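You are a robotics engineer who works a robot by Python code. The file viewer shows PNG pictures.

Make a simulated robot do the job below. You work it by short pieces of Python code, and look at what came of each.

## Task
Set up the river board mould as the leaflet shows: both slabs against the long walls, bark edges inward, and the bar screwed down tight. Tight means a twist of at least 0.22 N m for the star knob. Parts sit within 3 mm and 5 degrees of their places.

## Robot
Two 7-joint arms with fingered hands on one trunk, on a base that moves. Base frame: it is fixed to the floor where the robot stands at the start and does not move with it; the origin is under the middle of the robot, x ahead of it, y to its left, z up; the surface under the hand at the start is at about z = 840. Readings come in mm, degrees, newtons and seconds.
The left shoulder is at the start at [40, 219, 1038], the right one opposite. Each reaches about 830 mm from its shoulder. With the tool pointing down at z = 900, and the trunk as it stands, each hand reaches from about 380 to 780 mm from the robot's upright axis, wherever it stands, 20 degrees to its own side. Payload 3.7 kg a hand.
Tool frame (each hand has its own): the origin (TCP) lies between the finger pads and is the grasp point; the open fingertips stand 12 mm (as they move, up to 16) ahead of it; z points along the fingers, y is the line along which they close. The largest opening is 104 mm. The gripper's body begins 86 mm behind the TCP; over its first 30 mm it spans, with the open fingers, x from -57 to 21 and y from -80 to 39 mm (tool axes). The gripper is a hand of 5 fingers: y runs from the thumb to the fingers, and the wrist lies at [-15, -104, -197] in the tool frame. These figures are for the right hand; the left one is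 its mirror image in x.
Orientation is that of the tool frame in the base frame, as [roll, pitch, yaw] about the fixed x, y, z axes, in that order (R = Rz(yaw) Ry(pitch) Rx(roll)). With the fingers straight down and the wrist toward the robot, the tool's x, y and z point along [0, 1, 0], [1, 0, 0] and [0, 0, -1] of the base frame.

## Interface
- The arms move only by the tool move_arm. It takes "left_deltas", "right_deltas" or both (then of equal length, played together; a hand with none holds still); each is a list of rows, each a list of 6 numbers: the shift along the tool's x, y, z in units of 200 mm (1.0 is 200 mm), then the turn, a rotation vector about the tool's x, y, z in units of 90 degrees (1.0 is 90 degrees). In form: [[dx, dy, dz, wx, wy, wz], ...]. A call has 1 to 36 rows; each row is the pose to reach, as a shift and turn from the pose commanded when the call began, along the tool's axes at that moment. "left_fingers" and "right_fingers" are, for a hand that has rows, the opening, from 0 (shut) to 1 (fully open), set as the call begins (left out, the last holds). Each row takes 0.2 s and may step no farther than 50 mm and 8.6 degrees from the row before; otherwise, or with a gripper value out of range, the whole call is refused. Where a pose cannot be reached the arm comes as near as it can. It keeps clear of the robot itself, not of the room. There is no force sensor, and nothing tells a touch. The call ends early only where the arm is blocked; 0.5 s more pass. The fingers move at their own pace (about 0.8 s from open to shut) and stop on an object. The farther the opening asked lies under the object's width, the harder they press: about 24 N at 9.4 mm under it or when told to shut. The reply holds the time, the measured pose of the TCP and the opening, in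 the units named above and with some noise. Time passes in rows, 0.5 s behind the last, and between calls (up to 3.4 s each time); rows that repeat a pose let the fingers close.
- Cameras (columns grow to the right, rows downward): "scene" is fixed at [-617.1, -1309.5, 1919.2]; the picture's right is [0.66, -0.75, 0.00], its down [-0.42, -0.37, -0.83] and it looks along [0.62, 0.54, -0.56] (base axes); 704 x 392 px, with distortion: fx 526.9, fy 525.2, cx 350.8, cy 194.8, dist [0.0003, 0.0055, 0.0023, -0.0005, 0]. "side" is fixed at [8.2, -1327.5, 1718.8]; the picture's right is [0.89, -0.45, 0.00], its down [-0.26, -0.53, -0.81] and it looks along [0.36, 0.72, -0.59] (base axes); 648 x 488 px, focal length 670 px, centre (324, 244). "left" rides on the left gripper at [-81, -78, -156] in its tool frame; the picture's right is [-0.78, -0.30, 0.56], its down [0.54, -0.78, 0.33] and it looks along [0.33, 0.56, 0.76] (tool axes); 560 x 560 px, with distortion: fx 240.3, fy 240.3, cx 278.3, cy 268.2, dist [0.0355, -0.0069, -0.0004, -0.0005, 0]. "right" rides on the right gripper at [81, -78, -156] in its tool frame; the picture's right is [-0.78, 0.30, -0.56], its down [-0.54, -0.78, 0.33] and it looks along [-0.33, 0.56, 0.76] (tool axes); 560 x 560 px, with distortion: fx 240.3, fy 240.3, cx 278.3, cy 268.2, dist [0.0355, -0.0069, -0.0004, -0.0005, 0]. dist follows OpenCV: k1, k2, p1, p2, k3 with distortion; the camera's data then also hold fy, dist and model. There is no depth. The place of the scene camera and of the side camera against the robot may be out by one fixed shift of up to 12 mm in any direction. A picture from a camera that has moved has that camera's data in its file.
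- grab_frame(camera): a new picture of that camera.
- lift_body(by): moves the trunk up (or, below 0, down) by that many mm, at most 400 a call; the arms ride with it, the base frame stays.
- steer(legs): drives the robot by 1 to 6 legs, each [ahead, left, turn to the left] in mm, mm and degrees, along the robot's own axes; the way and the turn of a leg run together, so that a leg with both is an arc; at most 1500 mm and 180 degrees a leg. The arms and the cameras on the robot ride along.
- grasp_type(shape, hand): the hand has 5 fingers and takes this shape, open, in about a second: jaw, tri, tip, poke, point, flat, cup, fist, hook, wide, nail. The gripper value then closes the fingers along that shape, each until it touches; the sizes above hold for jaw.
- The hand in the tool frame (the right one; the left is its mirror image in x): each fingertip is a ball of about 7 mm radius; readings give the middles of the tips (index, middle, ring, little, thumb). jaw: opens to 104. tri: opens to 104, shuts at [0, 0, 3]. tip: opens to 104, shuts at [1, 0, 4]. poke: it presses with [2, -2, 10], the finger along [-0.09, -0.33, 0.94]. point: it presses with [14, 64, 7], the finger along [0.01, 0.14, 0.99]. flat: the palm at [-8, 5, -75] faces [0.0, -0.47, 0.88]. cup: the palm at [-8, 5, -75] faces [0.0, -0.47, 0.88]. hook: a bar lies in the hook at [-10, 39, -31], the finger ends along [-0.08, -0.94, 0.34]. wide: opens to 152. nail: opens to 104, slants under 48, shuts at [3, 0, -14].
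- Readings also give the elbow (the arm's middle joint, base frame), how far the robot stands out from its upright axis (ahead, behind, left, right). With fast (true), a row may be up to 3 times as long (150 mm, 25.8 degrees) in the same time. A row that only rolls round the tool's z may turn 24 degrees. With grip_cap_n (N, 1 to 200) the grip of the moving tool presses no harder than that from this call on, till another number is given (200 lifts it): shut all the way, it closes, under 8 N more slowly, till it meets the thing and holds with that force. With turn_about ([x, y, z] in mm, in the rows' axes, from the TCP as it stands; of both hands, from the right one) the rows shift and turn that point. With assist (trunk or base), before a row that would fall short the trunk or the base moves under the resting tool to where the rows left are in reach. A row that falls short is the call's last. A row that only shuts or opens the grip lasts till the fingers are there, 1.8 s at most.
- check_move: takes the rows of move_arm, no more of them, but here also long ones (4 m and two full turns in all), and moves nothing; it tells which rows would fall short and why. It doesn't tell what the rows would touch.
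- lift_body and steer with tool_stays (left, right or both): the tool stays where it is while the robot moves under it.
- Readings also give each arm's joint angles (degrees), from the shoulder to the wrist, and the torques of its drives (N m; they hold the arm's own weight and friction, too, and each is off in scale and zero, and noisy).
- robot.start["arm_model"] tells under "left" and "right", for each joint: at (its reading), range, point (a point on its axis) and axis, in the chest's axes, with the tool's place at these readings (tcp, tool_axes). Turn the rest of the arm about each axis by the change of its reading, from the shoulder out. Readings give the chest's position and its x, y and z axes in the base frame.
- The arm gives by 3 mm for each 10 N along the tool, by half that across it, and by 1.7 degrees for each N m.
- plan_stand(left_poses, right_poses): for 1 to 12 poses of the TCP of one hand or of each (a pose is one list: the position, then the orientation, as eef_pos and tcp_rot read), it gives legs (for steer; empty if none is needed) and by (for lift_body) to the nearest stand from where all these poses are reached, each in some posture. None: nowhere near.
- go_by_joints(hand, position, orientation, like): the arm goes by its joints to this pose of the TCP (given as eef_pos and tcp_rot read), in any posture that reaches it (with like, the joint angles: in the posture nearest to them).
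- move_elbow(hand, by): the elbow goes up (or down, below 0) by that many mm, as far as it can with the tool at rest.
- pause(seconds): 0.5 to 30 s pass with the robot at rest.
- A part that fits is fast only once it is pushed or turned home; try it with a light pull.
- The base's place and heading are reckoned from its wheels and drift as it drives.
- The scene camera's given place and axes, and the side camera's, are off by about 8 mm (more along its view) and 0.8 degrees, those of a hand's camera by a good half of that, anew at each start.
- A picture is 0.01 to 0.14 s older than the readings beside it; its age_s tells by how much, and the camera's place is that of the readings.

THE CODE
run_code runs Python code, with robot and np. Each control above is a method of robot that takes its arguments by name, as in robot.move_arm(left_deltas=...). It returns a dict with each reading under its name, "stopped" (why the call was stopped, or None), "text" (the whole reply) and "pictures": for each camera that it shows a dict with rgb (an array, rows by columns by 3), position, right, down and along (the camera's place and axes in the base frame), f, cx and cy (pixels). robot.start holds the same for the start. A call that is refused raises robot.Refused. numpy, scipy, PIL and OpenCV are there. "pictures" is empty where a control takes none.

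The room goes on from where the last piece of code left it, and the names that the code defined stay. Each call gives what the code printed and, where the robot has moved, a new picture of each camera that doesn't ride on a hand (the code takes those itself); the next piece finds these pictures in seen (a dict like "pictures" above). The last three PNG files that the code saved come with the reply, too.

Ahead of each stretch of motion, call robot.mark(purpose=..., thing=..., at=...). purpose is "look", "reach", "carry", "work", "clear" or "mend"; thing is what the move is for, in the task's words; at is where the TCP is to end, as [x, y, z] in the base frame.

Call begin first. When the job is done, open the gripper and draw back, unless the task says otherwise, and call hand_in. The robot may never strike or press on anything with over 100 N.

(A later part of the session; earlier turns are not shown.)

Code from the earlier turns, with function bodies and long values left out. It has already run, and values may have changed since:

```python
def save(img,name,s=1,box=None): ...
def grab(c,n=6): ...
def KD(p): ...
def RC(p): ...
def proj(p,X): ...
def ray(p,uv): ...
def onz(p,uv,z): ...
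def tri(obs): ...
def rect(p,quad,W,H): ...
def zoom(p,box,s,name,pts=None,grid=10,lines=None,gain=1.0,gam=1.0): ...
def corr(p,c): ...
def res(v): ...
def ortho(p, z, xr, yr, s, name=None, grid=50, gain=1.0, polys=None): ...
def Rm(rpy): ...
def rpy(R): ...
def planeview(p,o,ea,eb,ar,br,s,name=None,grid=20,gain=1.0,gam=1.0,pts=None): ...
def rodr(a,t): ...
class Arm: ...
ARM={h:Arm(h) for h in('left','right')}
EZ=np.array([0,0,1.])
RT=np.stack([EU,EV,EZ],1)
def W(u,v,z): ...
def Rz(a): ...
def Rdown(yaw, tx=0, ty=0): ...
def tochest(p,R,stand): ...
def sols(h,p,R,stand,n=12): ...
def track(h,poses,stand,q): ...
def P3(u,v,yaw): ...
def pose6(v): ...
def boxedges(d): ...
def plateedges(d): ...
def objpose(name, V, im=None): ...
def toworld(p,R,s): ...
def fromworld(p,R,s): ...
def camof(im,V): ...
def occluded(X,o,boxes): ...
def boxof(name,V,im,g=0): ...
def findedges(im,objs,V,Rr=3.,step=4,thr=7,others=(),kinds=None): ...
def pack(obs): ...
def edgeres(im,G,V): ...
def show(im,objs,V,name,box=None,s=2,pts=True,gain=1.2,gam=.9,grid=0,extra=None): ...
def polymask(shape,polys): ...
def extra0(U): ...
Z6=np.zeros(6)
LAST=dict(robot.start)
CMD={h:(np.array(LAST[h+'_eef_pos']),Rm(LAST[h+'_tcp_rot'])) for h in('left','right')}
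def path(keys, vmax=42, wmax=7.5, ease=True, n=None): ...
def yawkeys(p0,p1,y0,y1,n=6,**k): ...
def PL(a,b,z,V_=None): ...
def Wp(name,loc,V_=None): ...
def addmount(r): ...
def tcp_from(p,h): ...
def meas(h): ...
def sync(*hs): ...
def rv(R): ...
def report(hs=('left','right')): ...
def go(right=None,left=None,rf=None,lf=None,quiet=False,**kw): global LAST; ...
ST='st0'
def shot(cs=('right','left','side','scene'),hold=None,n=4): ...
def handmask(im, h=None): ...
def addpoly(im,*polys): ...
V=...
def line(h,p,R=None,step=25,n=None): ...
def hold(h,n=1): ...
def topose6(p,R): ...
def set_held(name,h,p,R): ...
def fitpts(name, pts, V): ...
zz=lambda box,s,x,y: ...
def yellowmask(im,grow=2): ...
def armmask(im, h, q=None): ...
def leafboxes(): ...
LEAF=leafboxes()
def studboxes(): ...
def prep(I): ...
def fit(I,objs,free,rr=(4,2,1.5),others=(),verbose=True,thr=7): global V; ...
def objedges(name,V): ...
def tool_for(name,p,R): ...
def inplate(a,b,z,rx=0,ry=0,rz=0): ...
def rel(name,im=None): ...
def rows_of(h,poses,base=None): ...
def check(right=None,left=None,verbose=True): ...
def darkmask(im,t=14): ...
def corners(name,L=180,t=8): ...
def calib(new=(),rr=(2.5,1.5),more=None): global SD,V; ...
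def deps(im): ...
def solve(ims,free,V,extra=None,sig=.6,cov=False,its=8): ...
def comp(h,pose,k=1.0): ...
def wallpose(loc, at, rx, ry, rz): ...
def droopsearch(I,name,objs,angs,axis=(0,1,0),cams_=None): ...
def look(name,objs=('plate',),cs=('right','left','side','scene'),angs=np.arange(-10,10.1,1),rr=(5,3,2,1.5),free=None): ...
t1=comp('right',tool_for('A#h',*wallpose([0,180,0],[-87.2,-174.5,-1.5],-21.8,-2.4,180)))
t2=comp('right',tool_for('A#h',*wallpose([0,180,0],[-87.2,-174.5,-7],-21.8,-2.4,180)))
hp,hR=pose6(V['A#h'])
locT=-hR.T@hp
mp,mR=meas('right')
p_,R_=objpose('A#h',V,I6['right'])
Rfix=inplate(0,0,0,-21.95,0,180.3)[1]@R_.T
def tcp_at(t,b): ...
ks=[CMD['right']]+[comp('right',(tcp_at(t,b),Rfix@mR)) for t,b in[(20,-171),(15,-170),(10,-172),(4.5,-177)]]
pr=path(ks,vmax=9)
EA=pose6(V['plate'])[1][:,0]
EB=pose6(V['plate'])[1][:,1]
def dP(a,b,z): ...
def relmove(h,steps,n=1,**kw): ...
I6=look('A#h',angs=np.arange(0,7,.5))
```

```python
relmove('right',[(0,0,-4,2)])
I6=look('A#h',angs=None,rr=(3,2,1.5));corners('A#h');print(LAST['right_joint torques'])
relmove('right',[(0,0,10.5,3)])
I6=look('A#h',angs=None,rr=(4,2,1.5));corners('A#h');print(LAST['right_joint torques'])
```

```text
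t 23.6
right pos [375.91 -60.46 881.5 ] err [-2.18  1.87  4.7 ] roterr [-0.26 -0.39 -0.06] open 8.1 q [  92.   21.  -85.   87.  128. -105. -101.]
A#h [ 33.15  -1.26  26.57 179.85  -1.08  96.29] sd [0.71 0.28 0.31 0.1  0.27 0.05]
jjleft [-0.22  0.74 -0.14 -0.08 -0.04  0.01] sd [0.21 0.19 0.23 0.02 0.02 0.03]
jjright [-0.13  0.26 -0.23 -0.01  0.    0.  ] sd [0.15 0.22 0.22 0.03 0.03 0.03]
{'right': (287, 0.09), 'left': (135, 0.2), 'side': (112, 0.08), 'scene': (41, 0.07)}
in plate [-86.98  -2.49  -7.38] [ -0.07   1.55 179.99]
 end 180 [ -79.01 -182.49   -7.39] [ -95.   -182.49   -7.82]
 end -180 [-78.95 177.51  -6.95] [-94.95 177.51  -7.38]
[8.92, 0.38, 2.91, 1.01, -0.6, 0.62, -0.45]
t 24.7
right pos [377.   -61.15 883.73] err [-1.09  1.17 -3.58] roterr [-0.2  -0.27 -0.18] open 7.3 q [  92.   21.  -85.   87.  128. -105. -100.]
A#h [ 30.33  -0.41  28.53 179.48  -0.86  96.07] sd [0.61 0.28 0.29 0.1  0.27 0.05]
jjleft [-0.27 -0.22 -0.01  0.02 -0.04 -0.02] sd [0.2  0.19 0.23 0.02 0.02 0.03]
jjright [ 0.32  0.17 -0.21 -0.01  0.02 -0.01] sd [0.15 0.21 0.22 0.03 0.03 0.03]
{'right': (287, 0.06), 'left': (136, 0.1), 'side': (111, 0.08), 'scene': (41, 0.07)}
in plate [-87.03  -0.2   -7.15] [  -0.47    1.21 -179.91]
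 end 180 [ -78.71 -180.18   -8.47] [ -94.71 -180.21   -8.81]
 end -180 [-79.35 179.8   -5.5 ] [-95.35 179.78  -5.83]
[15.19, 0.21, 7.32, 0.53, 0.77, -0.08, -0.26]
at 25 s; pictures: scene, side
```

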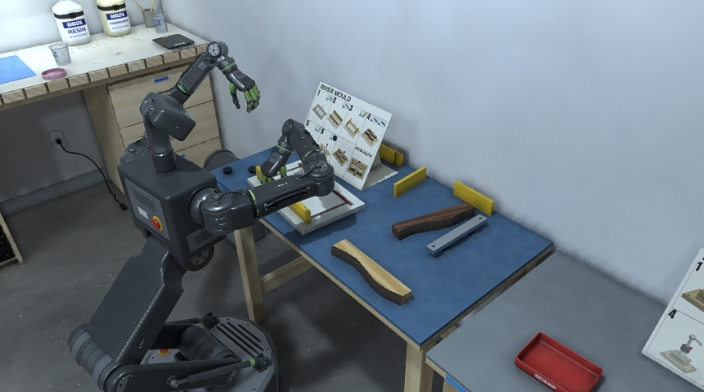

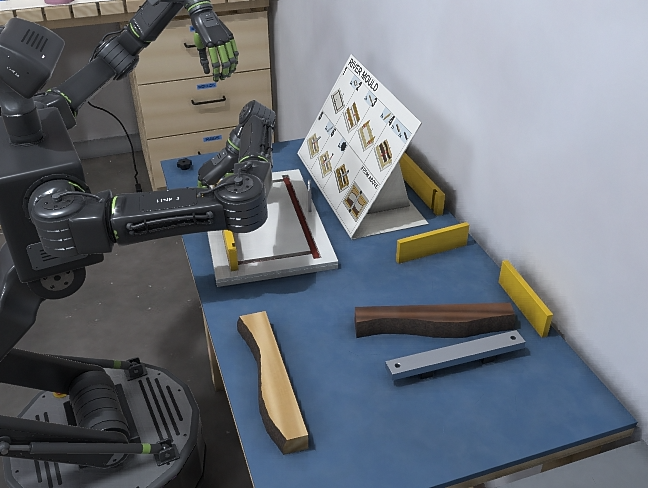

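```python
relmove('right',[(0,0,-5,2)])
robot.mark(purpose='clear',thing='first long wall',at=list(PL(-88,30,150)))
p0,R0=CMD['right']
pr=[(p0+[0,0,1],R0),(p0+[0,0,3],R0)]+path([(p0+[0,0,3],R0),(p0+dP(0,3,60),R0),(p0+dP(5,0,115),R0),(np.array([450,-200,1040.]),Rdown(125)),(np.array([520,-340,1080.]),Rdown(70))],vmax=40)
if check(pr):
    go(right=pr,rf=34)
    V['A#p']=np.array([-88.3,0,-8.3,0,0,180.]);HOLD={}
    I7=look('A#p',angs=None,rr=(3,2,1.5))
    show(I7['right'],['A#p','plate','B','S1','S2','bar'],V,'a.png');show(I7['left'],['A#p','plate'],V,'b.png',(220,0,460,560),2)
    planeview(camof(I7['side'],V),[0,-140,0],[1,0,0],[0,0,-1],(-300,450),(-1250,-100),1,'c.png',grid=50,gain=1.3,gam=.8)
```

```text
t 25.6
right pos [377.59 -58.37 882.97] err [-0.5   3.96  0.66] roterr [-0.04 -0.2  -0.31] open 7.3 q [  92.   21.  -85.   87.  128. -105. -100.]
every row is in reach
t 30.7
right pos [ 519.07 -337.67 1076.78] err [-0.93  2.33 -3.22] roterr [-0.2  -0.24 -0.4 ] open 34.6 q [116.  50. -87.  56. 124. -98. -52.]
A#p [-86.94   0.13  -7.8   -0.03   0.86 180.  ] sd [0.37 0.3  0.37 0.12 0.4  0.04]
jjleft [-0.15  0.64 -0.03 -0.07 -0.03  0.01] sd [0.2  0.19 0.23 0.02 0.02 0.03]
jjright [-0.09 -0.42 -0.7   0.05 -0.07  0.01] sd [0.18 0.16 0.16 0.02 0.02 0.02]
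{'right': (378, 0.17), 'left': (212, 0.09), 'side': (98, 0.06), 'scene': (39, 0.04)}
at 31 s; pictures: scene, side, a.png, b.png, c.png
```

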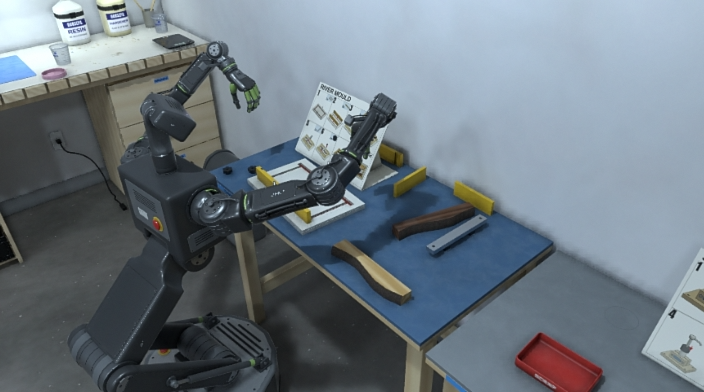

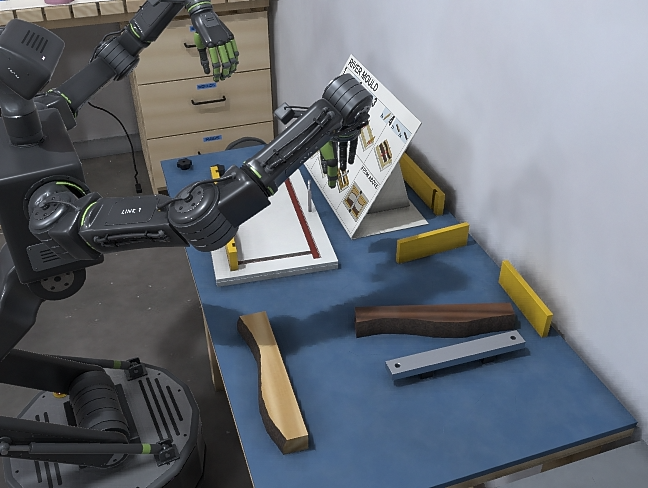

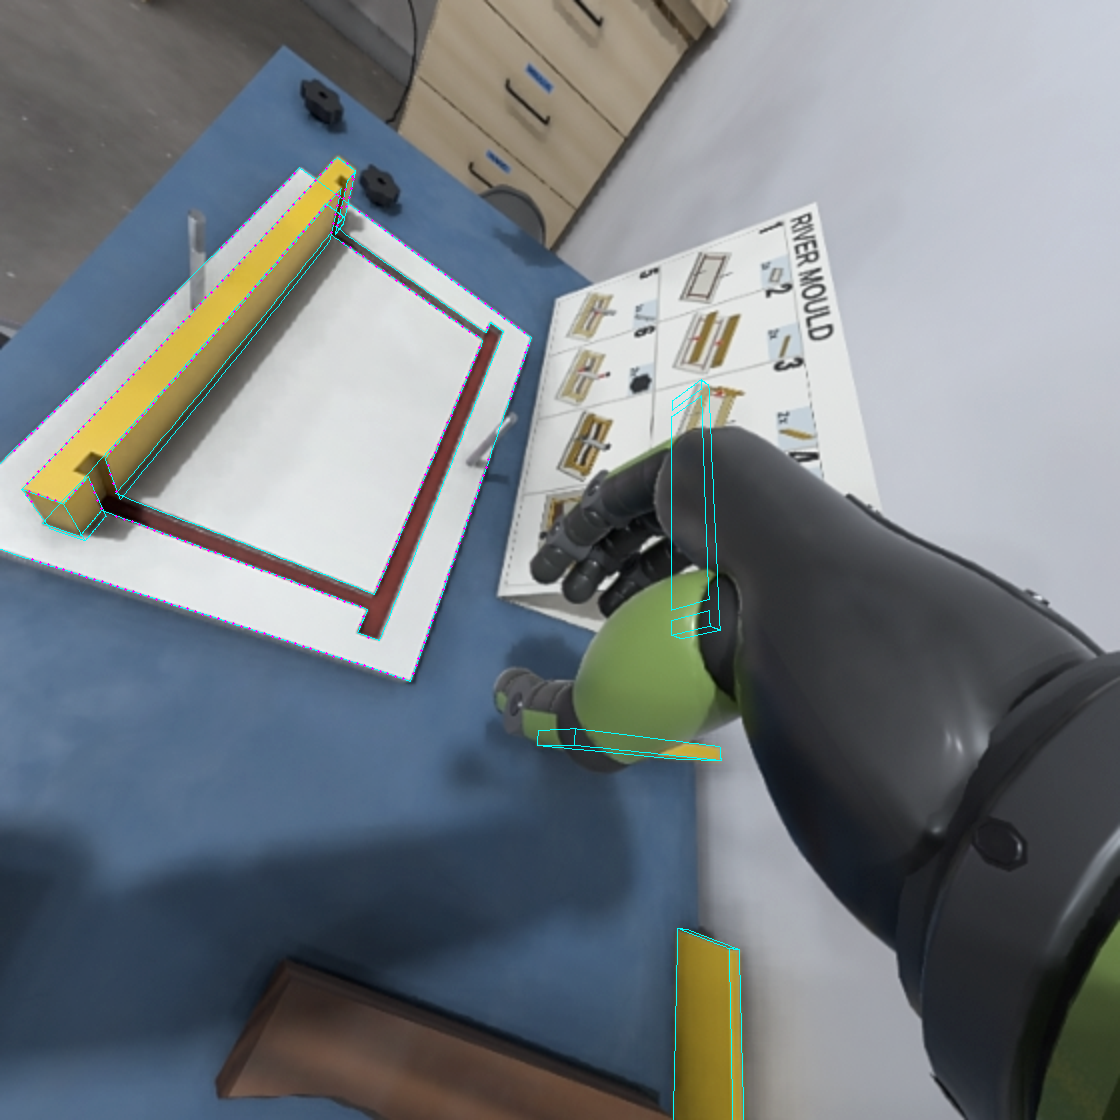

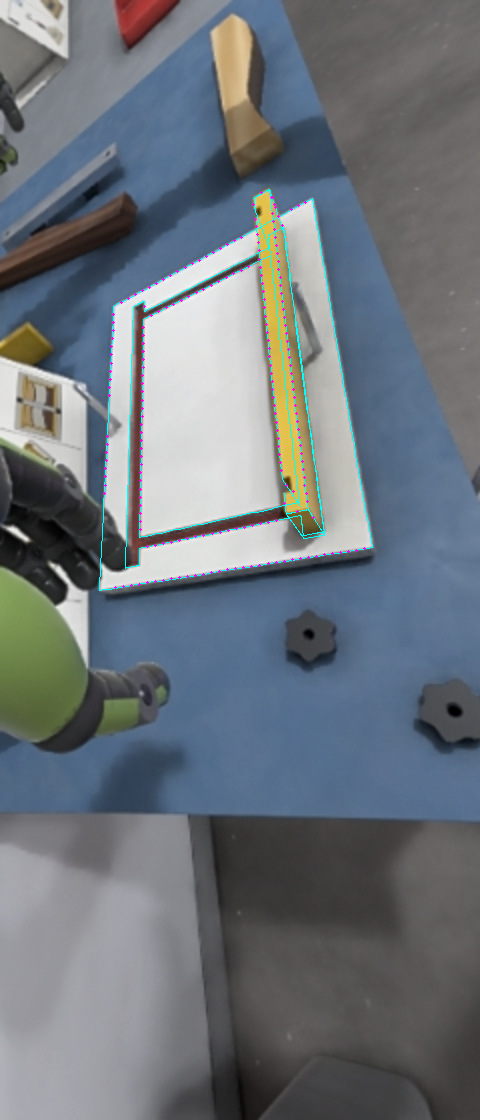

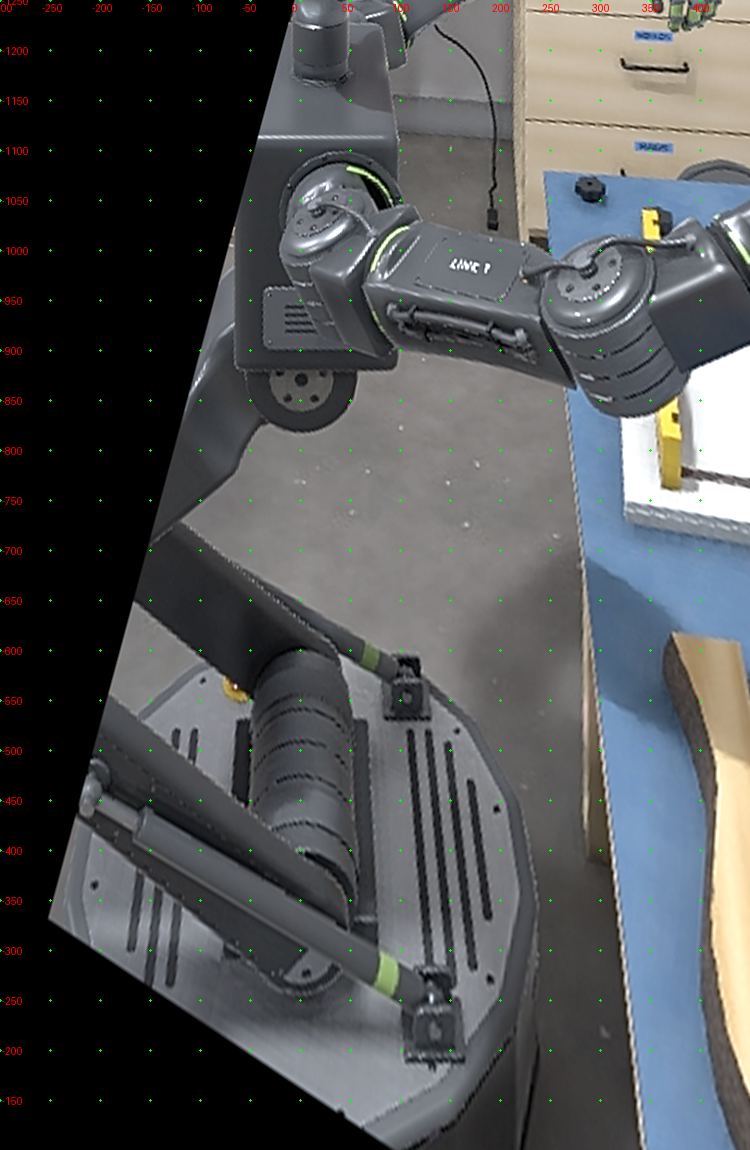

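```python
calib([(I7['right'],['plate','S2'])],rr=(2,1.5))
T_=lambda X:(np.atleast_2d(X)@RT).round(1)
Lc=camof(I7['left'],V)
zoom(I7['left'],(290,400,370,560),6,'a.png',gain=1.5)
S=camof(I7['side'],V)
zoom(S,(345,295,535,385),6,'b.png',gain=1.3)
zoom(S,(225,300,325,460),7,'c.png',gain=1.1)
print('table back edge',T_(onz(S,[(449,212),(470,234),(560,334),(636,421.5)],841)))
print('stand',T_(onz(S,[(428,223),(409.3,205),(373,212)],843)))
for k in ['B','S1','S2','bar']: print(k,T_([*V[k][:2],0]),V[k][2]+8.3)
print('plate',T_(V['plate'][:3]))
```

```text
c_side [ 0.61 -3.79  4.26  0.33  0.06  0.21] [1.39 1.49 1.43 0.05 0.06 0.05]
c_scene [ 2.08  1.63  3.36  0.35 -0.63  0.78] [3.45 3.27 3.02 0.1  0.11 0.08]
c_left [ 0.48  5.79  1.01  0.15 -0.07 -0.13] [0.61 0.49 0.73 0.05 0.06 0.05]
c_right [ 4.48  2.17  8.    0.01 -0.05  0.15] [0.55 0.37 0.65 0.04 0.05 0.04]
plate [ 458.84 -110.77  862.49    0.      0.    -13.02] [0.19 0.21 0.8  0.   0.   0.05]
pd [128.25 200.4   21.5   79.91  96.56 180.74 149.89 162.39   8.  ] [0.12 0.16 0.   0.09 0.12 0.33 0.15 0.17 0.  ]
zt [841.11] [0.86]
Ld [ 16.03 360.94  55.34] [0.07 0.86 0.24]
Sd [ 11.97 170.54  55.  ] [0.14 0.46 0.21]
Bd [ 32.03 256.84  15.71] [0.28 0.96 0.31]
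barz [874.14] [0.88]
A [ 402.8  -536.93   -7.94] [0.35 0.36 0.06]
B [871.74 -81.54  -7.16] [0.91 1.43 0.4 ]
S1 [ 747.83 -376.73  -93.67] [0.55 0.39 0.1 ]
S2 [ 803.29 -607.83  -10.82] [0.6  0.57 0.17]
bar [ 595.74 -673.41  -99.17] [0.69 0.48 0.12]
A#h5 [ 16.8   -0.05  37.27 157.53   0.91  94.33] [1.01 0.28 1.04 0.19 0.14 0.13]
j2 [-0.13  0.08  0.01 -0.01 -0.01 -0.01] 
j3 [ 0.55 -0.42  0.46  0.03  0.06 -0.  ] 
j4 [-0.39  0.53  0.23 -0.04 -0.02 -0.01] 
j5 [ 0.46 -0.02 -0.08  0.01  0.04  0.01] 
j6 [-0.07  0.13 -0.18 -0.01 -0.    0.01] 
j7 [-0.25  0.07  0.03 -0.01 -0.02  0.  ] 
j8 [-0.08 -0.42 -0.46  0.03 -0.03  0.  ] 
[('side', 570, 0.07), ('scene', 176, 0.06), ('left', 399, 0.06), ('right', 312, 0.06), ('right', 345, 0.06), ('left', 273, 0.08), ('right', 288, 0.05), ('left', 175, 0.08), ('right', 357, 0.08)]
table back edge [[ 905.4 -131.4  841. ]
 [ 908.8 -228.6  841. ]
 [ 911.4 -573.9  841. ]
 [ 908.8 -789.3  841. ]]
stand [[ 836.3 -160.4  843. ]
 [ 827.1  -75.7  843. ]
 [ 732.5  -76.3  843. ]]
B [[874.4  45.2   0. ]] 1.1378561322341705
S1 [[ 794.4 -264.8    0. ]] -85.37057807665524
S2 [[ 882.6 -485.5    0. ]] -2.5160201009585226
bar [[ 686.7 -580.4    0. ]] -90.87267188544632
plate [[470.  -43.4 862.5]]
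at 31 s; pictures: a.png, b.png, c.png
```

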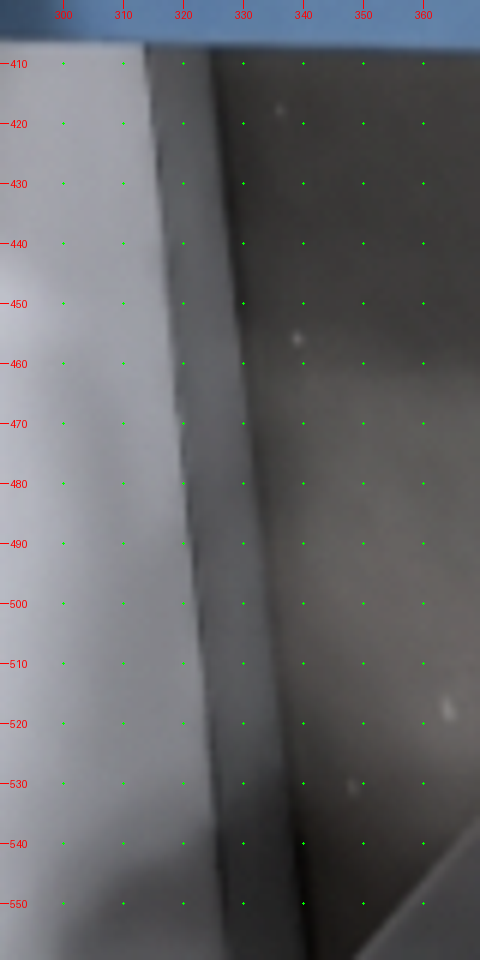

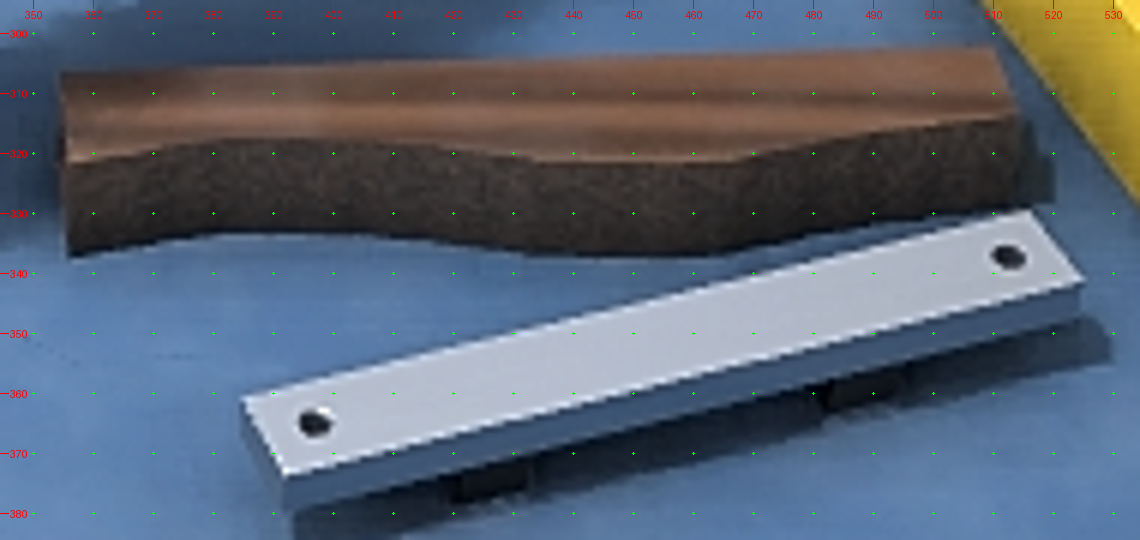

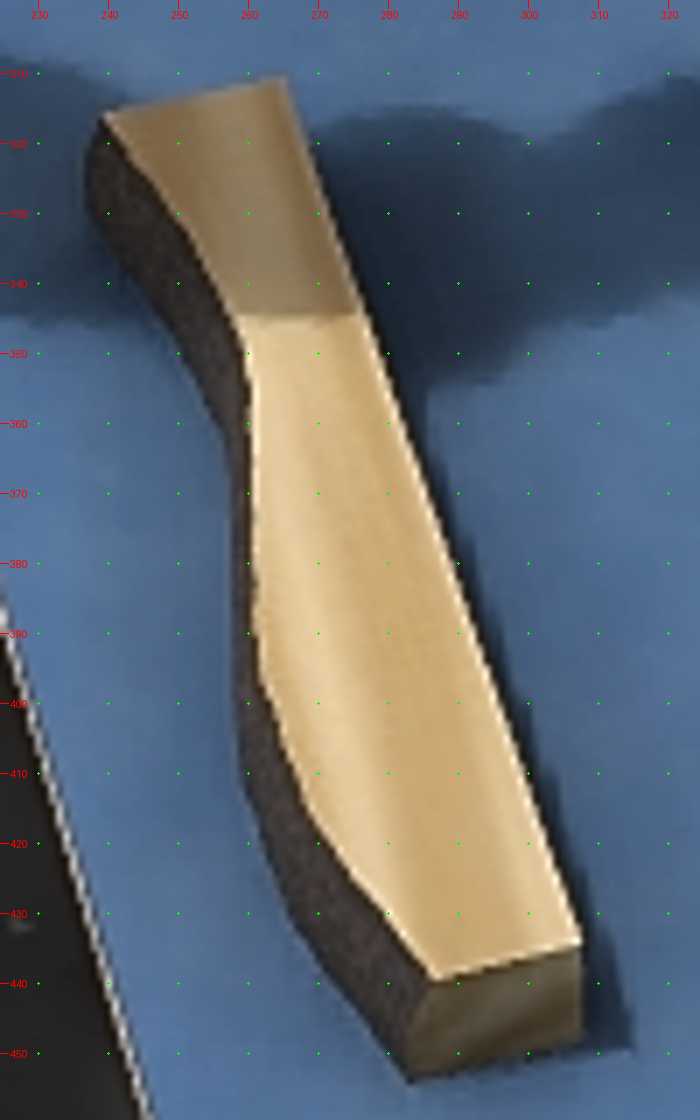

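```python
print('skirting foot',T_(onz(Lc,[(324.8,410),(333.5,490),(340.5,555)],0)))
for z in(80,100,120): print('skirting top',z,T_(onz(Lc,[(314,410),(321.5,490),(327,555)],z)))
print('dark top',T_(onz(S,[(354.5,306.3),(510,302),(514.3,313.5),(490,316.5),(465,321.3),(435,321.3),(410,318.3),(383,317.6),(355.3,321.7)],874)))
print('dark bot',T_(onz(S,[(355.8,337.6),(390,333.5),(450,337.7),(513.3,329.3)],841)))
print('light top',T_(onz(S,[(265,310.7),(307.5,434),(286.3,439.5),(269,416),(261.3,392),(260.3,370),(259.5,350),(251,332),(239,316)],874)))
print('light bot',T_(onz(S,[(307.3,448),(283,454.3)],841)))
print('B shadow',T_(onz(S,[(442.3,214.3),(448.5,212.3)],841)))
d=ray(S,[(455.3,195)])[0]@RT;o=S['position']@RT
for v in(-135,-137,-140): t=(v-o[1])/d[1];print(o+t*d)
```

```text
skirting foot [[908.7 436.9   0. ]
 [906.8 727.5   0. ]
 [905.8 917.9   0. ]]
skirting top 80 [[926.5 430.2  80. ]
 [923.7 708.6  80. ]
 [924.2 891.3  80. ]]
skirting top 100 [[916.4 428.2 100. ]
 [913.6 701.8 100. ]
 [914.2 881.4 100. ]]
skirting top 120 [[906.4 426.2 120. ]
 [903.6 695.  120. ]
 [904.2 871.5 120. ]]
dark top [[ 559.  -412.3  874. ]
 [ 845.6 -495.5  874. ]
 [ 835.9 -526.8  874. ]
 [ 788.5 -519.7  874. ]
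 [ 738.1 -516.6  874. ]
 [ 685.5 -499.   874. ]
 [ 645.1 -476.8  874. ]
 [ 598.2 -459.   874. ]
 [ 545.3 -453.1  874. ]]
dark bot [[ 544.3 -460.9  841. ]
 [ 609.2 -471.   841. ]
 [ 711.  -517.1  841. ]
 [ 835.1 -534.8  841. ]]
light top [[ 394.5 -370.3  874. ]
 [ 386.  -667.8  874. ]
 [ 352.1 -667.3  874. ]
 [ 338.5 -615.   874. ]
 [ 339.  -562.8  874. ]
 [ 349.3 -514.7  874. ]
 [ 359.6 -467.9  874. ]
 [ 356.  -418.4  874. ]
 [ 344.7 -369.2  874. ]]
light bot [[ 384.9 -668.5  841. ]
 [ 345.5 -667.7  841. ]]
B shadow [[ 885.8 -135.3  841. ]
 [ 903.6 -132.2  841. ]]
[ 914.18 -135.    888.95]
[ 912.97 -137.    890.36]
[ 911.15 -140.    892.49]
at 31 s; pictures: none, as the robot has not moved
```

```python
def handspheres(h,op=30,shape='jaw'):
    sx=1 if h=='right' else -1;S=[];ty=op/2+7
    def chain(pts,r,nm):
        for a,b in zip(pts[:-1],pts[1:]):
            for s in np.linspace(0,1,4): S.append((np.array(a)+(np.array(b)-np.array(a))*s,r,nm))
    k=op/104
    chain([(7,23,-82),(7,30+13*k+4,-38),(6,ty+10*(1-k),-12),(6,ty,4)],8,'index')
    if shape=='jaw':
        chain([(-11,26,-86),(-11,45+20*k,-36),(-11,ty+15*(1-k),-10),(-11,ty,4)],8,'middle')
        chain([(-29,25,-83),(-29,44+20*k,-38),(-28,ty+15*(1-k),-13),(-28,ty,0)],8,'ring')
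        chain([(-48,22,-76),(-46,32+14*k,-42),(-44,ty+10*(1-k),-24),(-42,ty,-12)],8,'little')
    else:
        for x in(-11,-29,-48): chain([(x,25,-83),(x,32,-38),(x,5,-35),(x,-5,-50)],9,'curled')
    chain([(0,-ty-5,-22),(0,-ty,3)],8.5,'thumb');chain([(2,-36-8*k,-55),(0,-ty-5,-22)],10,'thumb');chain([(3,-30,-90),(2,-36-8*k,-62)],16,'thumb')
    for x in(-40,-18,6):
        for s in np.linspace(0,1,6): S.append((np.array([x*(1-s*.4)-6*s,20-75*s,-85-42*s]),18,'palm'))
    for c_,r_,nm in [((-15,-65,-145),37,'flange'),((-15,-85,-170),40,'flange'),((-15,-104,-197),52,'wrist'),((86,-86,-167),25,'cam'),((50,-85,-170),10,'cam')]: S.append((np.array(c_,float),r_,nm))
    return np.array([s[0] for s in S])*[sx,1,1],np.array([s[1] for s in S],float),[s[2] for s in S]
def tbox(u,v,z): return (np.zeros(3),RT,np.array([u[0],v[0],z[0]],float),np.array([u[1],v[1],z[1]],float))
def slabbox(a,b,w):
    a=W(*a,841);b=W(*b,841);e=b-a;L=np.linalg.norm(e);e/=L
    return (a,np.stack([e,np.cross(EZ,e),EZ],1),np.array([0,-w,0.]),np.array([L,0,33.]))
pp,pR_=pose6(V['plate'])
ENV={'room':tbox((917,1100),(-2000,2000),(0,2500)),'table':tbox((285,908),(-790,344),(780,841)),
 'leaf':(LEAF[0][0],LEAF[0][1],np.array([0,0,0.]),LEAF[0][3]-[3,6,6]),'lbase':tbox((645,837),(-161,258),(841,844)),'strut':tbox((700,828),(-76,174),(841,930)),
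 'plate':(pp,pR_,np.array([-128,-200,-21.]),np.array([128,200,0.])),'studN':(pp,pR_,np.array([-116,-4,0.]),np.array([-108,4,83.])),'studF':(pp,pR_,np.array([108,-4,0.]),np.array([116,4,83.])),
 'A':(pp,pR_,np.array([-96.3,-180,0.]),np.array([-80.3,180,47.])),'dark':slabbox((559,-412),(846,-495.5),55),'light':slabbox((394.5,-370),(386,-668),55)}
for k in('B','S1','S2'): ENV[k]=boxof(k,V,None)
ENV['bar']=boxof('bar',V,None)
def bdist(X,b):
    p,R,lo,hi=b;L=(X-p)@R;d=np.maximum(lo-L,L-hi);return np.linalg.norm(np.maximum(d,0),axis=1)+np.minimum(d.max(1),0)
def clear(h,poses,op=30,shape='jaw',skip=(),lim=25,arm=None):
    C_,r_,nm=handspheres(h,op,shape);out={}
    for i,(p,R) in enumerate(poses):
        p,R=toworld(p,R,V[ST]);Xs=p+C_@R.T;rr=r_;nn=nm
        if arm is not None:
            sh,el,wr=arm[i];ex=np.r_[np.linspace(wr,el,8),np.linspace(el,sh,8)];Xs=np.r_[Xs,ex];rr=np.r_[r_,[44]*7,[60,60],[50]*7];nn=nm+['fore']*8+['upper']*8
        for k,b in ENV.items():
            if k in skip: continue
            d=bdist(Xs,b)-rr;j=d.argmin()
            if d[j]<lim and(k not in out or d[j]<out[k][0]): out[k]=(round(float(d[j]),1),nn[j],i)
    return out
# B end pinch: yaw of B, lean toward the right (90-a), lean toward the robot th
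print('sign test',Rdown(0,tx=20)[:,2],Rdown(0,ty=20)[:,2])
yB=V['B'][2]
for shape in('tip','jaw'):
  for a in(20,26,32,38):
    for th in(15,22,30):
        R=Rdown(yB,tx=-th,ty=90-a);g=Wp('B',[0,-180+12,44])
        print(shape,a,th,clear('right',[(g,R)],28,shape,skip=('B','S1')))
for tau in(30,40,50):
    R=Rdown(V['S1'][2],ty=tau);g=Wp('S1',[0,0,34]);print(tau,R[:,2],clear('left',[(g,R)],32,skip=('S1',),lim=40))
```

```text
sign test [-0.34  0.   -0.94] [ 0.    0.34 -0.94]
tip 20 15 {'room': (4.1, 'index', 0), 'table': (2.0, 'curled', 0)}
tip 20 22 {'room': (9.2, 'index', 0), 'table': (1.7, 'curled', 0), 'leaf': (24.1, 'cam', 0), 'lbase': (20.8, 'curled', 0)}
tip 20 30 {'room': (11.0, 'index', 0), 'table': (1.2, 'curled', 0), 'leaf': (7.4, 'cam', 0), 'lbase': (14.4, 'curled', 0)}
tip 26 15 {'room': (4.1, 'index', 0), 'table': (7.4, 'curled', 0)}
tip 26 22 {'room': (9.2, 'index', 0), 'table': (7.0, 'curled', 0), 'leaf': (11.5, 'cam', 0)}
tip 26 30 {'room': (11.0, 'index', 0), 'table': (6.4, 'curled', 0), 'leaf': (-1.2, 'cam', 0), 'lbase': (19.5, 'curled', 0)}
tip 32 15 {'room': (4.2, 'index', 0), 'table': (13.0, 'curled', 0), 'leaf': (10.3, 'cam', 0)}
tip 32 22 {'room': (9.2, 'index', 0), 'table': (12.6, 'curled', 0), 'leaf': (-0.8, 'cam', 0)}
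tip 32 30 {'room': (11.0, 'index', 0), 'table': (11.8, 'curled', 0), 'leaf': (-5.4, 'cam', 0), 'lbase': (24.9, 'curled', 0)}
tip 38 15 {'room': (4.3, 'index', 0), 'table': (18.9, 'curled', 0), 'leaf': (-4.9, 'cam', 0)}
tip 38 22 {'room': (9.3, 'index', 0), 'table': (18.4, 'curled', 0), 'leaf': (-9.7, 'cam', 0)}
tip 38 30 {'room': (11.1, 'index', 0), 'table': (17.5, 'curled', 0), 'leaf': (-3.8, 'cam', 0)}
jaw 20 15 {'room': (-9.0, 'middle', 0), 'table': (2.5, 'little', 0)}
jaw 20 22 {'room': (-3.0, 'middle', 0), 'table': (3.1, 'little', 0), 'leaf': (24.1, 'cam', 0)}
jaw 20 30 {'room': (4.5, 'middle', 0), 'table': (3.8, 'little', 0), 'leaf': (7.4, 'cam', 0)}
jaw 26 15 {'room': (-9.0, 'middle', 0), 'table': (5.8, 'little', 0)}
jaw 26 22 {'room': (-3.0, 'middle', 0), 'table': (6.7, 'little', 0), 'leaf': (11.5, 'cam', 0)}
jaw 26 30 {'room': (4.6, 'middle', 0), 'table': (7.5, 'little', 0), 'leaf': (-1.2, 'cam', 0)}
jaw 32 15 {'room': (-9.0, 'middle', 0), 'table': (9.5, 'little', 0), 'leaf': (10.3, 'cam', 0)}
jaw 32 22 {'room': (-2.9, 'middle', 0), 'table': (10.6, 'little', 0), 'leaf': (-0.8, 'cam', 0)}
jaw 32 30 {'room': (4.6, 'middle', 0), 'table': (11.6, 'little', 0), 'leaf': (-5.4, 'cam', 0)}
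jaw 38 15 {'room': (-8.9, 'middle', 0), 'table': (13.5, 'little', 0), 'leaf': (-4.9, 'cam', 0)}
jaw 38 22 {'room': (-2.9, 'middle', 0), 'table': (14.7, 'little', 0), 'leaf': (-9.7, 'cam', 0)}
jaw 38 30 {'room': (4.6, 'middle', 0), 'table': (15.9, 'little', 0), 'leaf': (-3.8, 'cam', 0)}
30 [ 0.5  -0.03 -0.87] {'table': (19.6, 'index', 0), 'leaf': (-0.1, 'flange', 0)}
40 [ 0.64 -0.04 -0.77] {'table': (19.2, 'index', 0), 'leaf': (12.6, 'flange', 0)}
50 [ 0.76 -0.05 -0.64] {'table': (18.9, 'index', 0), 'leaf': (18.6, 'flange', 0), 'plate': (32.2, 'cam', 0)}
at 31 s; pictures: none, as the robot has not moved
```

```python
def Rt(yawT,**k): return Rdown(yawT-8.3,**k)
PY=V['plate'][5]
gB=(Wp('B',[0,-168,44]),Rdown(yB,tx=-20,ty=63))
keysR=[(W(640,-480,1060),Rt(20,ty=30)),(W(850,-240,930),gB[1]),gB,(W(858,-260,885),Rt(-2,tx=-12,ty=55)),(W(815,-400,885),Rt(-7,ty=35)),(W(842,-250,872),Rt(-7,ty=30)),(W(842,-250,950),Rt(-7,ty=30)),(W(800,-420,960),Rt(-7,ty=30)),(W(600,-330,990),Rt(-7,ty=30)),(PL(88,-20,90),Rdown(PY,ty=30)),(PL(88,-20,22),Rdown(PY,ty=30)),(PL(88,-20,150),Rdown(PY,ty=20)),(W(860,-485,960),Rt(-2.5,tx=-30)),(W(882,-485,880),Rt(-2.5,tx=-30)),(W(800,-450,1000),Rt(20,tx=-15)),(PL(0,-156,100),Rdown(PY+90)),(PL(0,-156,26),Rdown(PY+90))]
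gS1=(Wp('S1',[0,0,34]),Rdown(V['S1'][2],ty=45))
keysL=[(W(600,-100,1060),Rt(-88,ty=25)),(gS1[0]+[-20,0,70],gS1[1]),gS1,(gS1[0]+[-50,0,100],gS1[1]),(W(560,-200,1020),gS1[1]),(PL(0,156,150),Rdown(PY-90,ty=45)),(PL(0,156,26),Rdown(PY-90,ty=45))]
def armpts(h,q,stand):
    t,R,ps,ax=ARM[h].fk(q);x,y,hh,z=stand;f=lambda p:Rz(hh)@p+[x,y,1036.7+z];return f(ps[1]),f(ps[3]),f(ps[5])
def trystand(u,v,hd,z,verbose=False):
    w=W(u,v,0);stand=(w[0],w[1],hd-8.3,z);out=[]
    for h,keys in(('right',keysR),('left',keysL)):
        q=np.array(LAST[h+'_joint angles']);t,R,_,_=ARM[h].fk(q);start=(Rz(stand[2])@t+[w[0],w[1],1036.7+z],Rz(stand[2])@R)
        ps=path([start]+keys,vmax=60,wmax=12,ease=False);tr=track(h,ps,stand,q);e=np.array([x[1] for x in tr]);Qs=np.array([x[0] for x in tr])
        bad=[(RT.T@ps[i][0]).round().tolist() for i in np.where(e>.005)[0]]
        out.append((h,len(bad),bad[:1],int(Qs[:,3].min()),int(Qs[:,3].max()),int(abs(Qs[:,5]).max()),clear(h,ps,30,skip=('B','S1','S2','room','table'),arm=[armpts(h,q_,stand) for q_ in Qs],lim=8)))
    print((u,v,hd,z));[print('   ',o) for o in out]
for c in [(150,-250,0,0),(170,-250,0,0),(170,-220,0,0),(170,-250,0,60),(170,-290,10,30),(170,-330,15,30)]: trystand(*c)
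```

```text
(150, -250, 0, 0)
    ('right', 0, [], 50, 125, 93, {'studF': (0.8, 'index', 33)})
    ('left', 0, [], 81, 139, 95, {})
(170, -250, 0, 0)
    ('right', 0, [], 59, 129, 92, {'studF': (0.8, 'index', 33)})
    ('left', 2, [[533.0, -115.0, 1020.0]], 87, 141, 94, {})
(170, -220, 0, 0)
    ('right', 0, [], 63, 130, 93, {'studF': (0.8, 'index', 33)})
    ('left', 3, [[533.0, -115.0, 1020.0]], 84, 141, 93, {})
(170, -250, 0, 60)
    ('right', 0, [], 52, 132, 91, {'studF': (0.8, 'index', 33)})
    ('left', 4, [[550.0, -173.0, 1020.0]], 86, 141, 91, {})
(170, -290, 10, 30)
    ('right', 0, [], 65, 137, 92, {'studF': (0.8, 'index', 34)})
    ('left', 0, [], 79, 138, 95, {})
(170, -330, 15, 30)
    ('right', 0, [], 67, 138, 91, {'studF': (0.8, 'index', 34)})
    ('left', 0, [], 74, 132, 96, {})
at 31 s; pictures: none, as the robot has not moved
```

```python
trystand(150,-300,8.3,0)
w=W(150,-300,0);print(w)
robot.mark(purpose='reach',thing='first short wall',at=list(gS1[0]))
r=robot.steer(legs=[[float(w[0]),float(w[1]),0]]);LAST=r;print(r['text'])
sync();ST='st1';V['st1']=np.zeros(3)
I8=prep(shot())
for h in('left','right'): show(I8[h],['plate','A#p','B','S1','S2','bar'],V,h+'.png')
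```

```text
(150, -300, 8.3, 0)
    ('right', 0, [], 59, 128, 92, {'studF': (0.8, 'index', 33), 'plate': (5.6, 'ring', 34)})
    ('left', 0, [], 76, 132, 97, {'studN': (7.7, 'upper', 8)})
[ 105.12 -318.51    0.  ]
time_s: 33.5
left_eef_pos: [570.7, -123.1, 1099.7]
left_tcp_rot: [179.8, 0.2, 9.9]
left_opening: 40.1
left_shape: jaw
left_fingertips: [[-5.7, 27.8, 3.5], [11.7, 26.9, 2.9], [27.8, 27.8, 0.3], [42.1, 29.4, -12.2], [0.4, -27.7, 2.5]]
left_joint angles: [100.5, 40.6, -53.4, 76.8, 112.8, -103.3, -29.5]
left_joint torques: [16.27, -0.41, 5.73, -0.45, 0.52, 0.48, 0.14]
left_elbow: [387.8, 99.5, 1091.4]
right_eef_pos: [620.4, -652.9, 1076.4]
right_tcp_rot: [-179.9, 0.2, 159.6]
right_opening: 34.6
right_shape: jaw
right_fingertips: [[6.1, 23.9, 4.1], [-10.6, 23.8, 4.5], [-26.8, 24.5, 0.7], [-42.6, 26.7, -12.2], [-0.1, -25.5, 3.7]]
right_joint angles: [116.5, 50.2, -87.2, 56.1, 124.0, -98.0, -52.5]
right_joint torques: [13.11, -3.59, 5.49, 0.44, 0.58, 0.42, -0.02]
right_elbow: [335.7, -762.1, 1132.4]
trunk travel left (down, up): [-274.0, 198.0]
robot x, y, heading: [101.3, -312.2, 0.3]
stands out: [586.0, 409.0, 490.0, 514.0]
chest position: [104.8, -315.2, 1036.0]
chest axes: [[1.0, -0.0002, -0.0019], [0.0002, 1.0, 0.0005], [0.0019, -0.0005, 1.0]]
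at 34 s; pictures: scene, side, left.png, right.png
```

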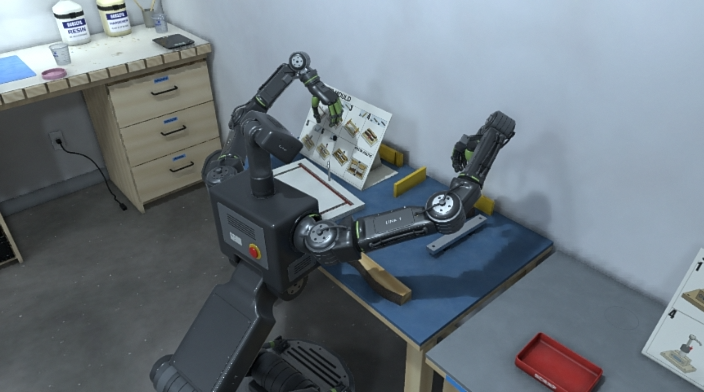

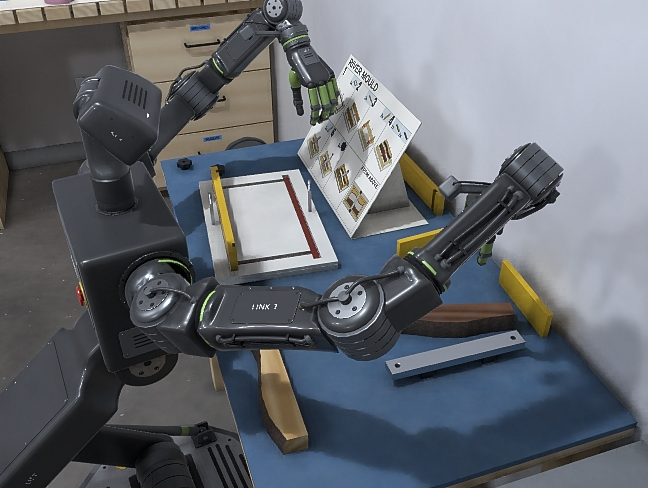

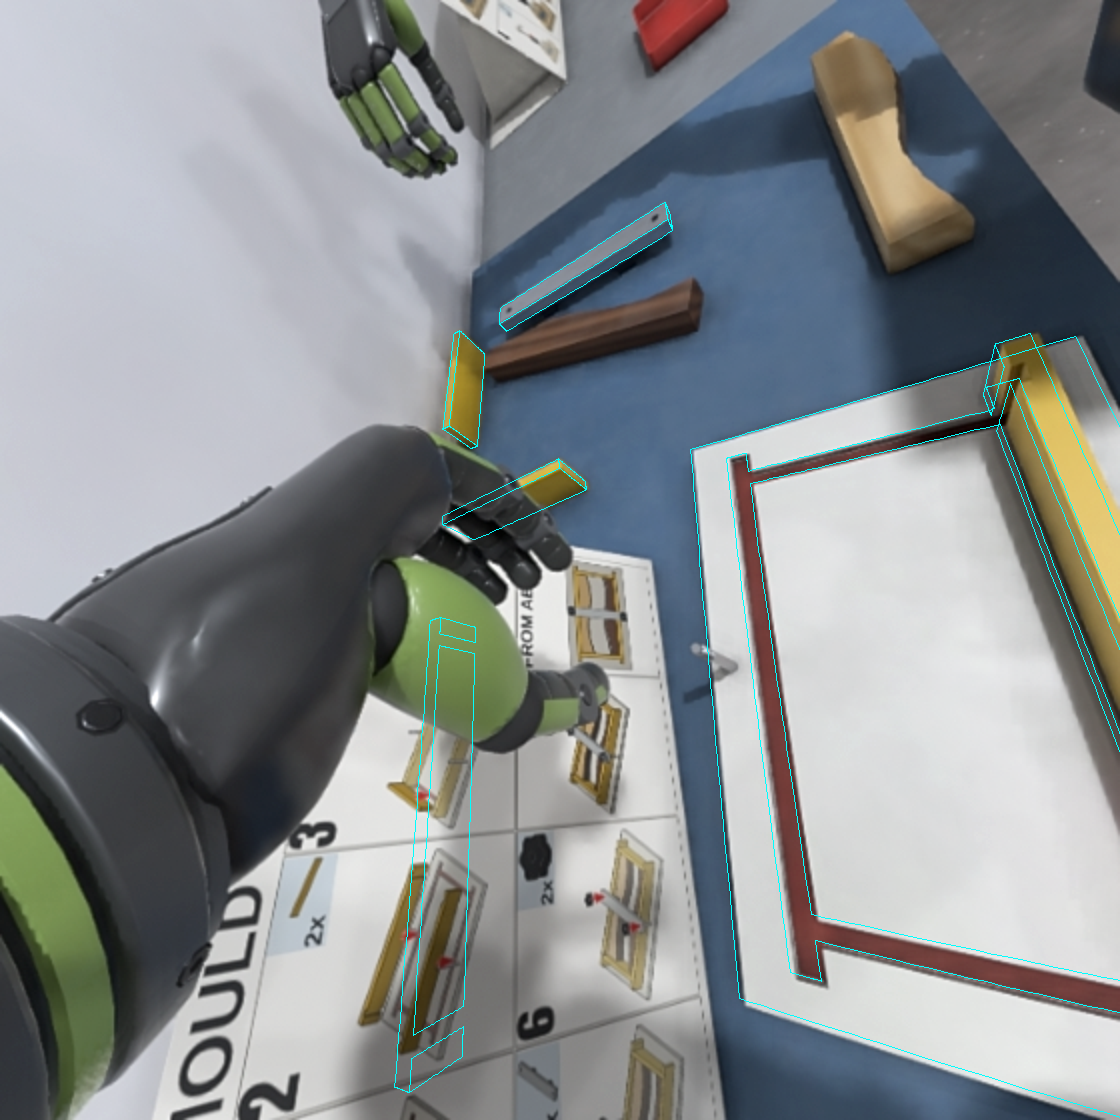

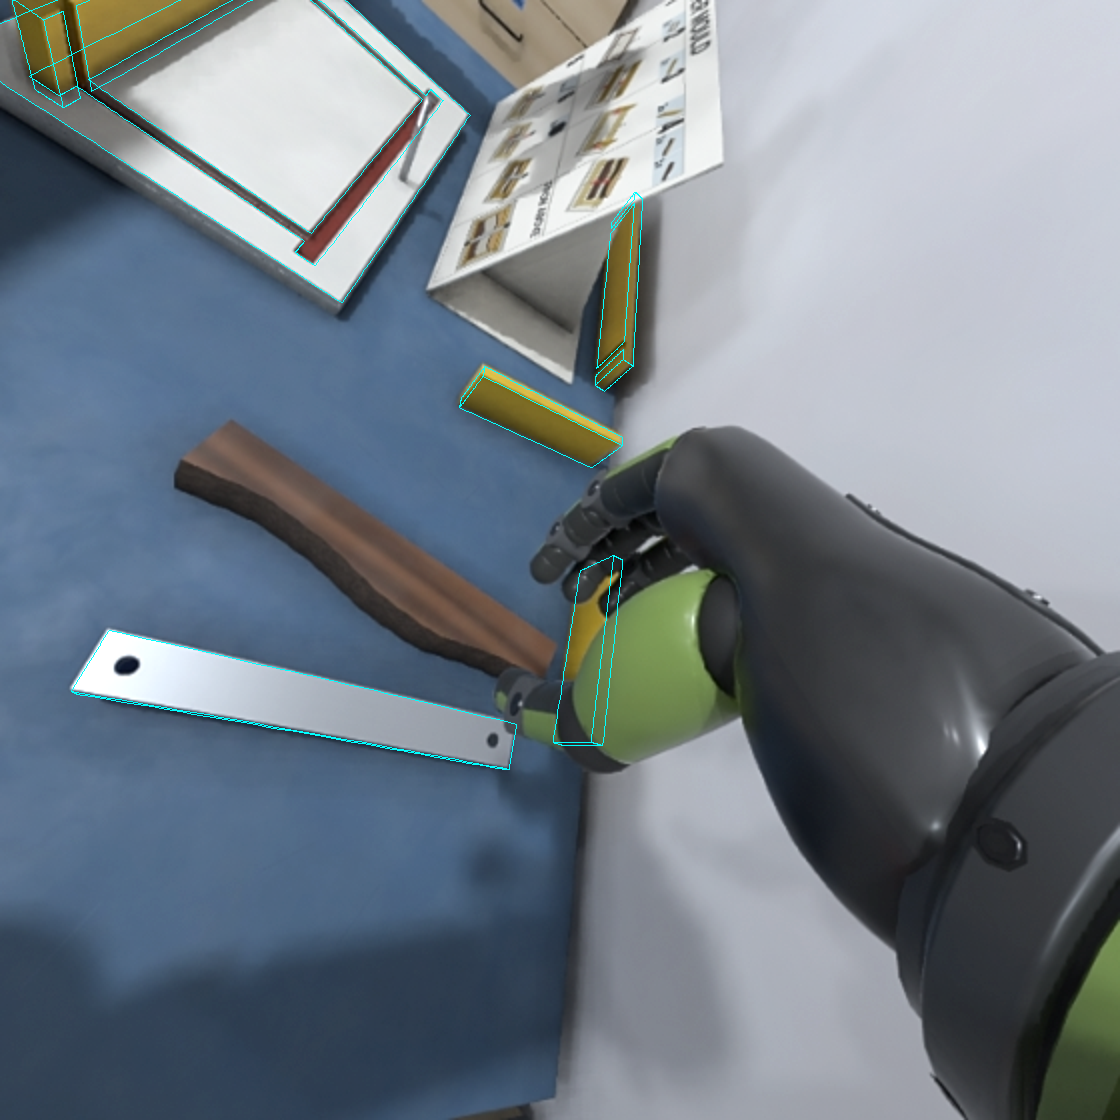

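```python
sync();I8=prep(shot())
def jit(I,fr,s=.25):
    for h in('left','right'):
        if h in I: I[h]['jit']='jj'+h;V['jj'+h]=np.zeros(6);fr['jj'+h]=(Z6,[s,s,s,.03,.03,.03])
    return fr
def locate(I,objs=('plate',),others=(),rr=(5,3,1.5)):
    Ih={h:I[h] for h in('left','right') if h in I}
    fit(Ih,list(objs),jit(Ih,{ST:(None,[15,15,2])}),rr=rr,others=others)
V['A#p']=np.array([-88.1,0,-8.1,0,0,180.])
locate(I8,['plate','bar'],others=['A#p'])
fit(I8,['B','S1','S2','bar'],{k:(None,[5,5,3]) for k in['B','S1','S2','bar']},rr=(2,1.5))
for k in ['B','S1','S2','bar']: print(k,T_([*V[k][:2],0]),V[k][2]+8.3)
show(I8['right'],['B','S1','S2'],V,'a.png',(200,70,380,250),6,gain=1.4)
show(I8['left'],['plate','A#p'],V,'b.png',(300,150,560,560),3)
```

```text
st1 [ 2.6  -1.04 -0.12] sd [0.28 0.33 0.03]
jjleft [ 0.3  -0.3   1.12 -0.02  0.01 -0.01] sd [0.2  0.21 0.16 0.02 0.02 0.03]
jjright [-0.01 -0.77  0.14  0.05  0.01  0.04] sd [0.21 0.21 0.21 0.02 0.03 0.02]
{'left': (347, 0.08), 'right': (189, 0.05)}
B [871.84 -80.43  -7.07] sd [0.45 1.31 0.31]
S1 [ 748.19 -376.34  -93.36] sd [1.13 0.24 0.29]
S2 [ 803.25 -608.28  -10.86] sd [0.23 0.49 0.19]
bar [ 595.95 -673.54  -99.14] sd [0.17 0.09 0.07]
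{'right': (135, 0.06), 'left': (91, 0.13), 'side': (189, 0.07), 'scene': (22, 0.12)}
B [[874.3  46.3   0. ]] 1.2347579055281903
S1 [[ 794.7 -264.4    0. ]] -85.05827407927097
S2 [[ 882.7 -486.     0. ]] -2.564820413879179
bar [[ 686.9 -580.5    0. ]] -90.84052777370655
at 34 s; pictures: a.png, b.png
```

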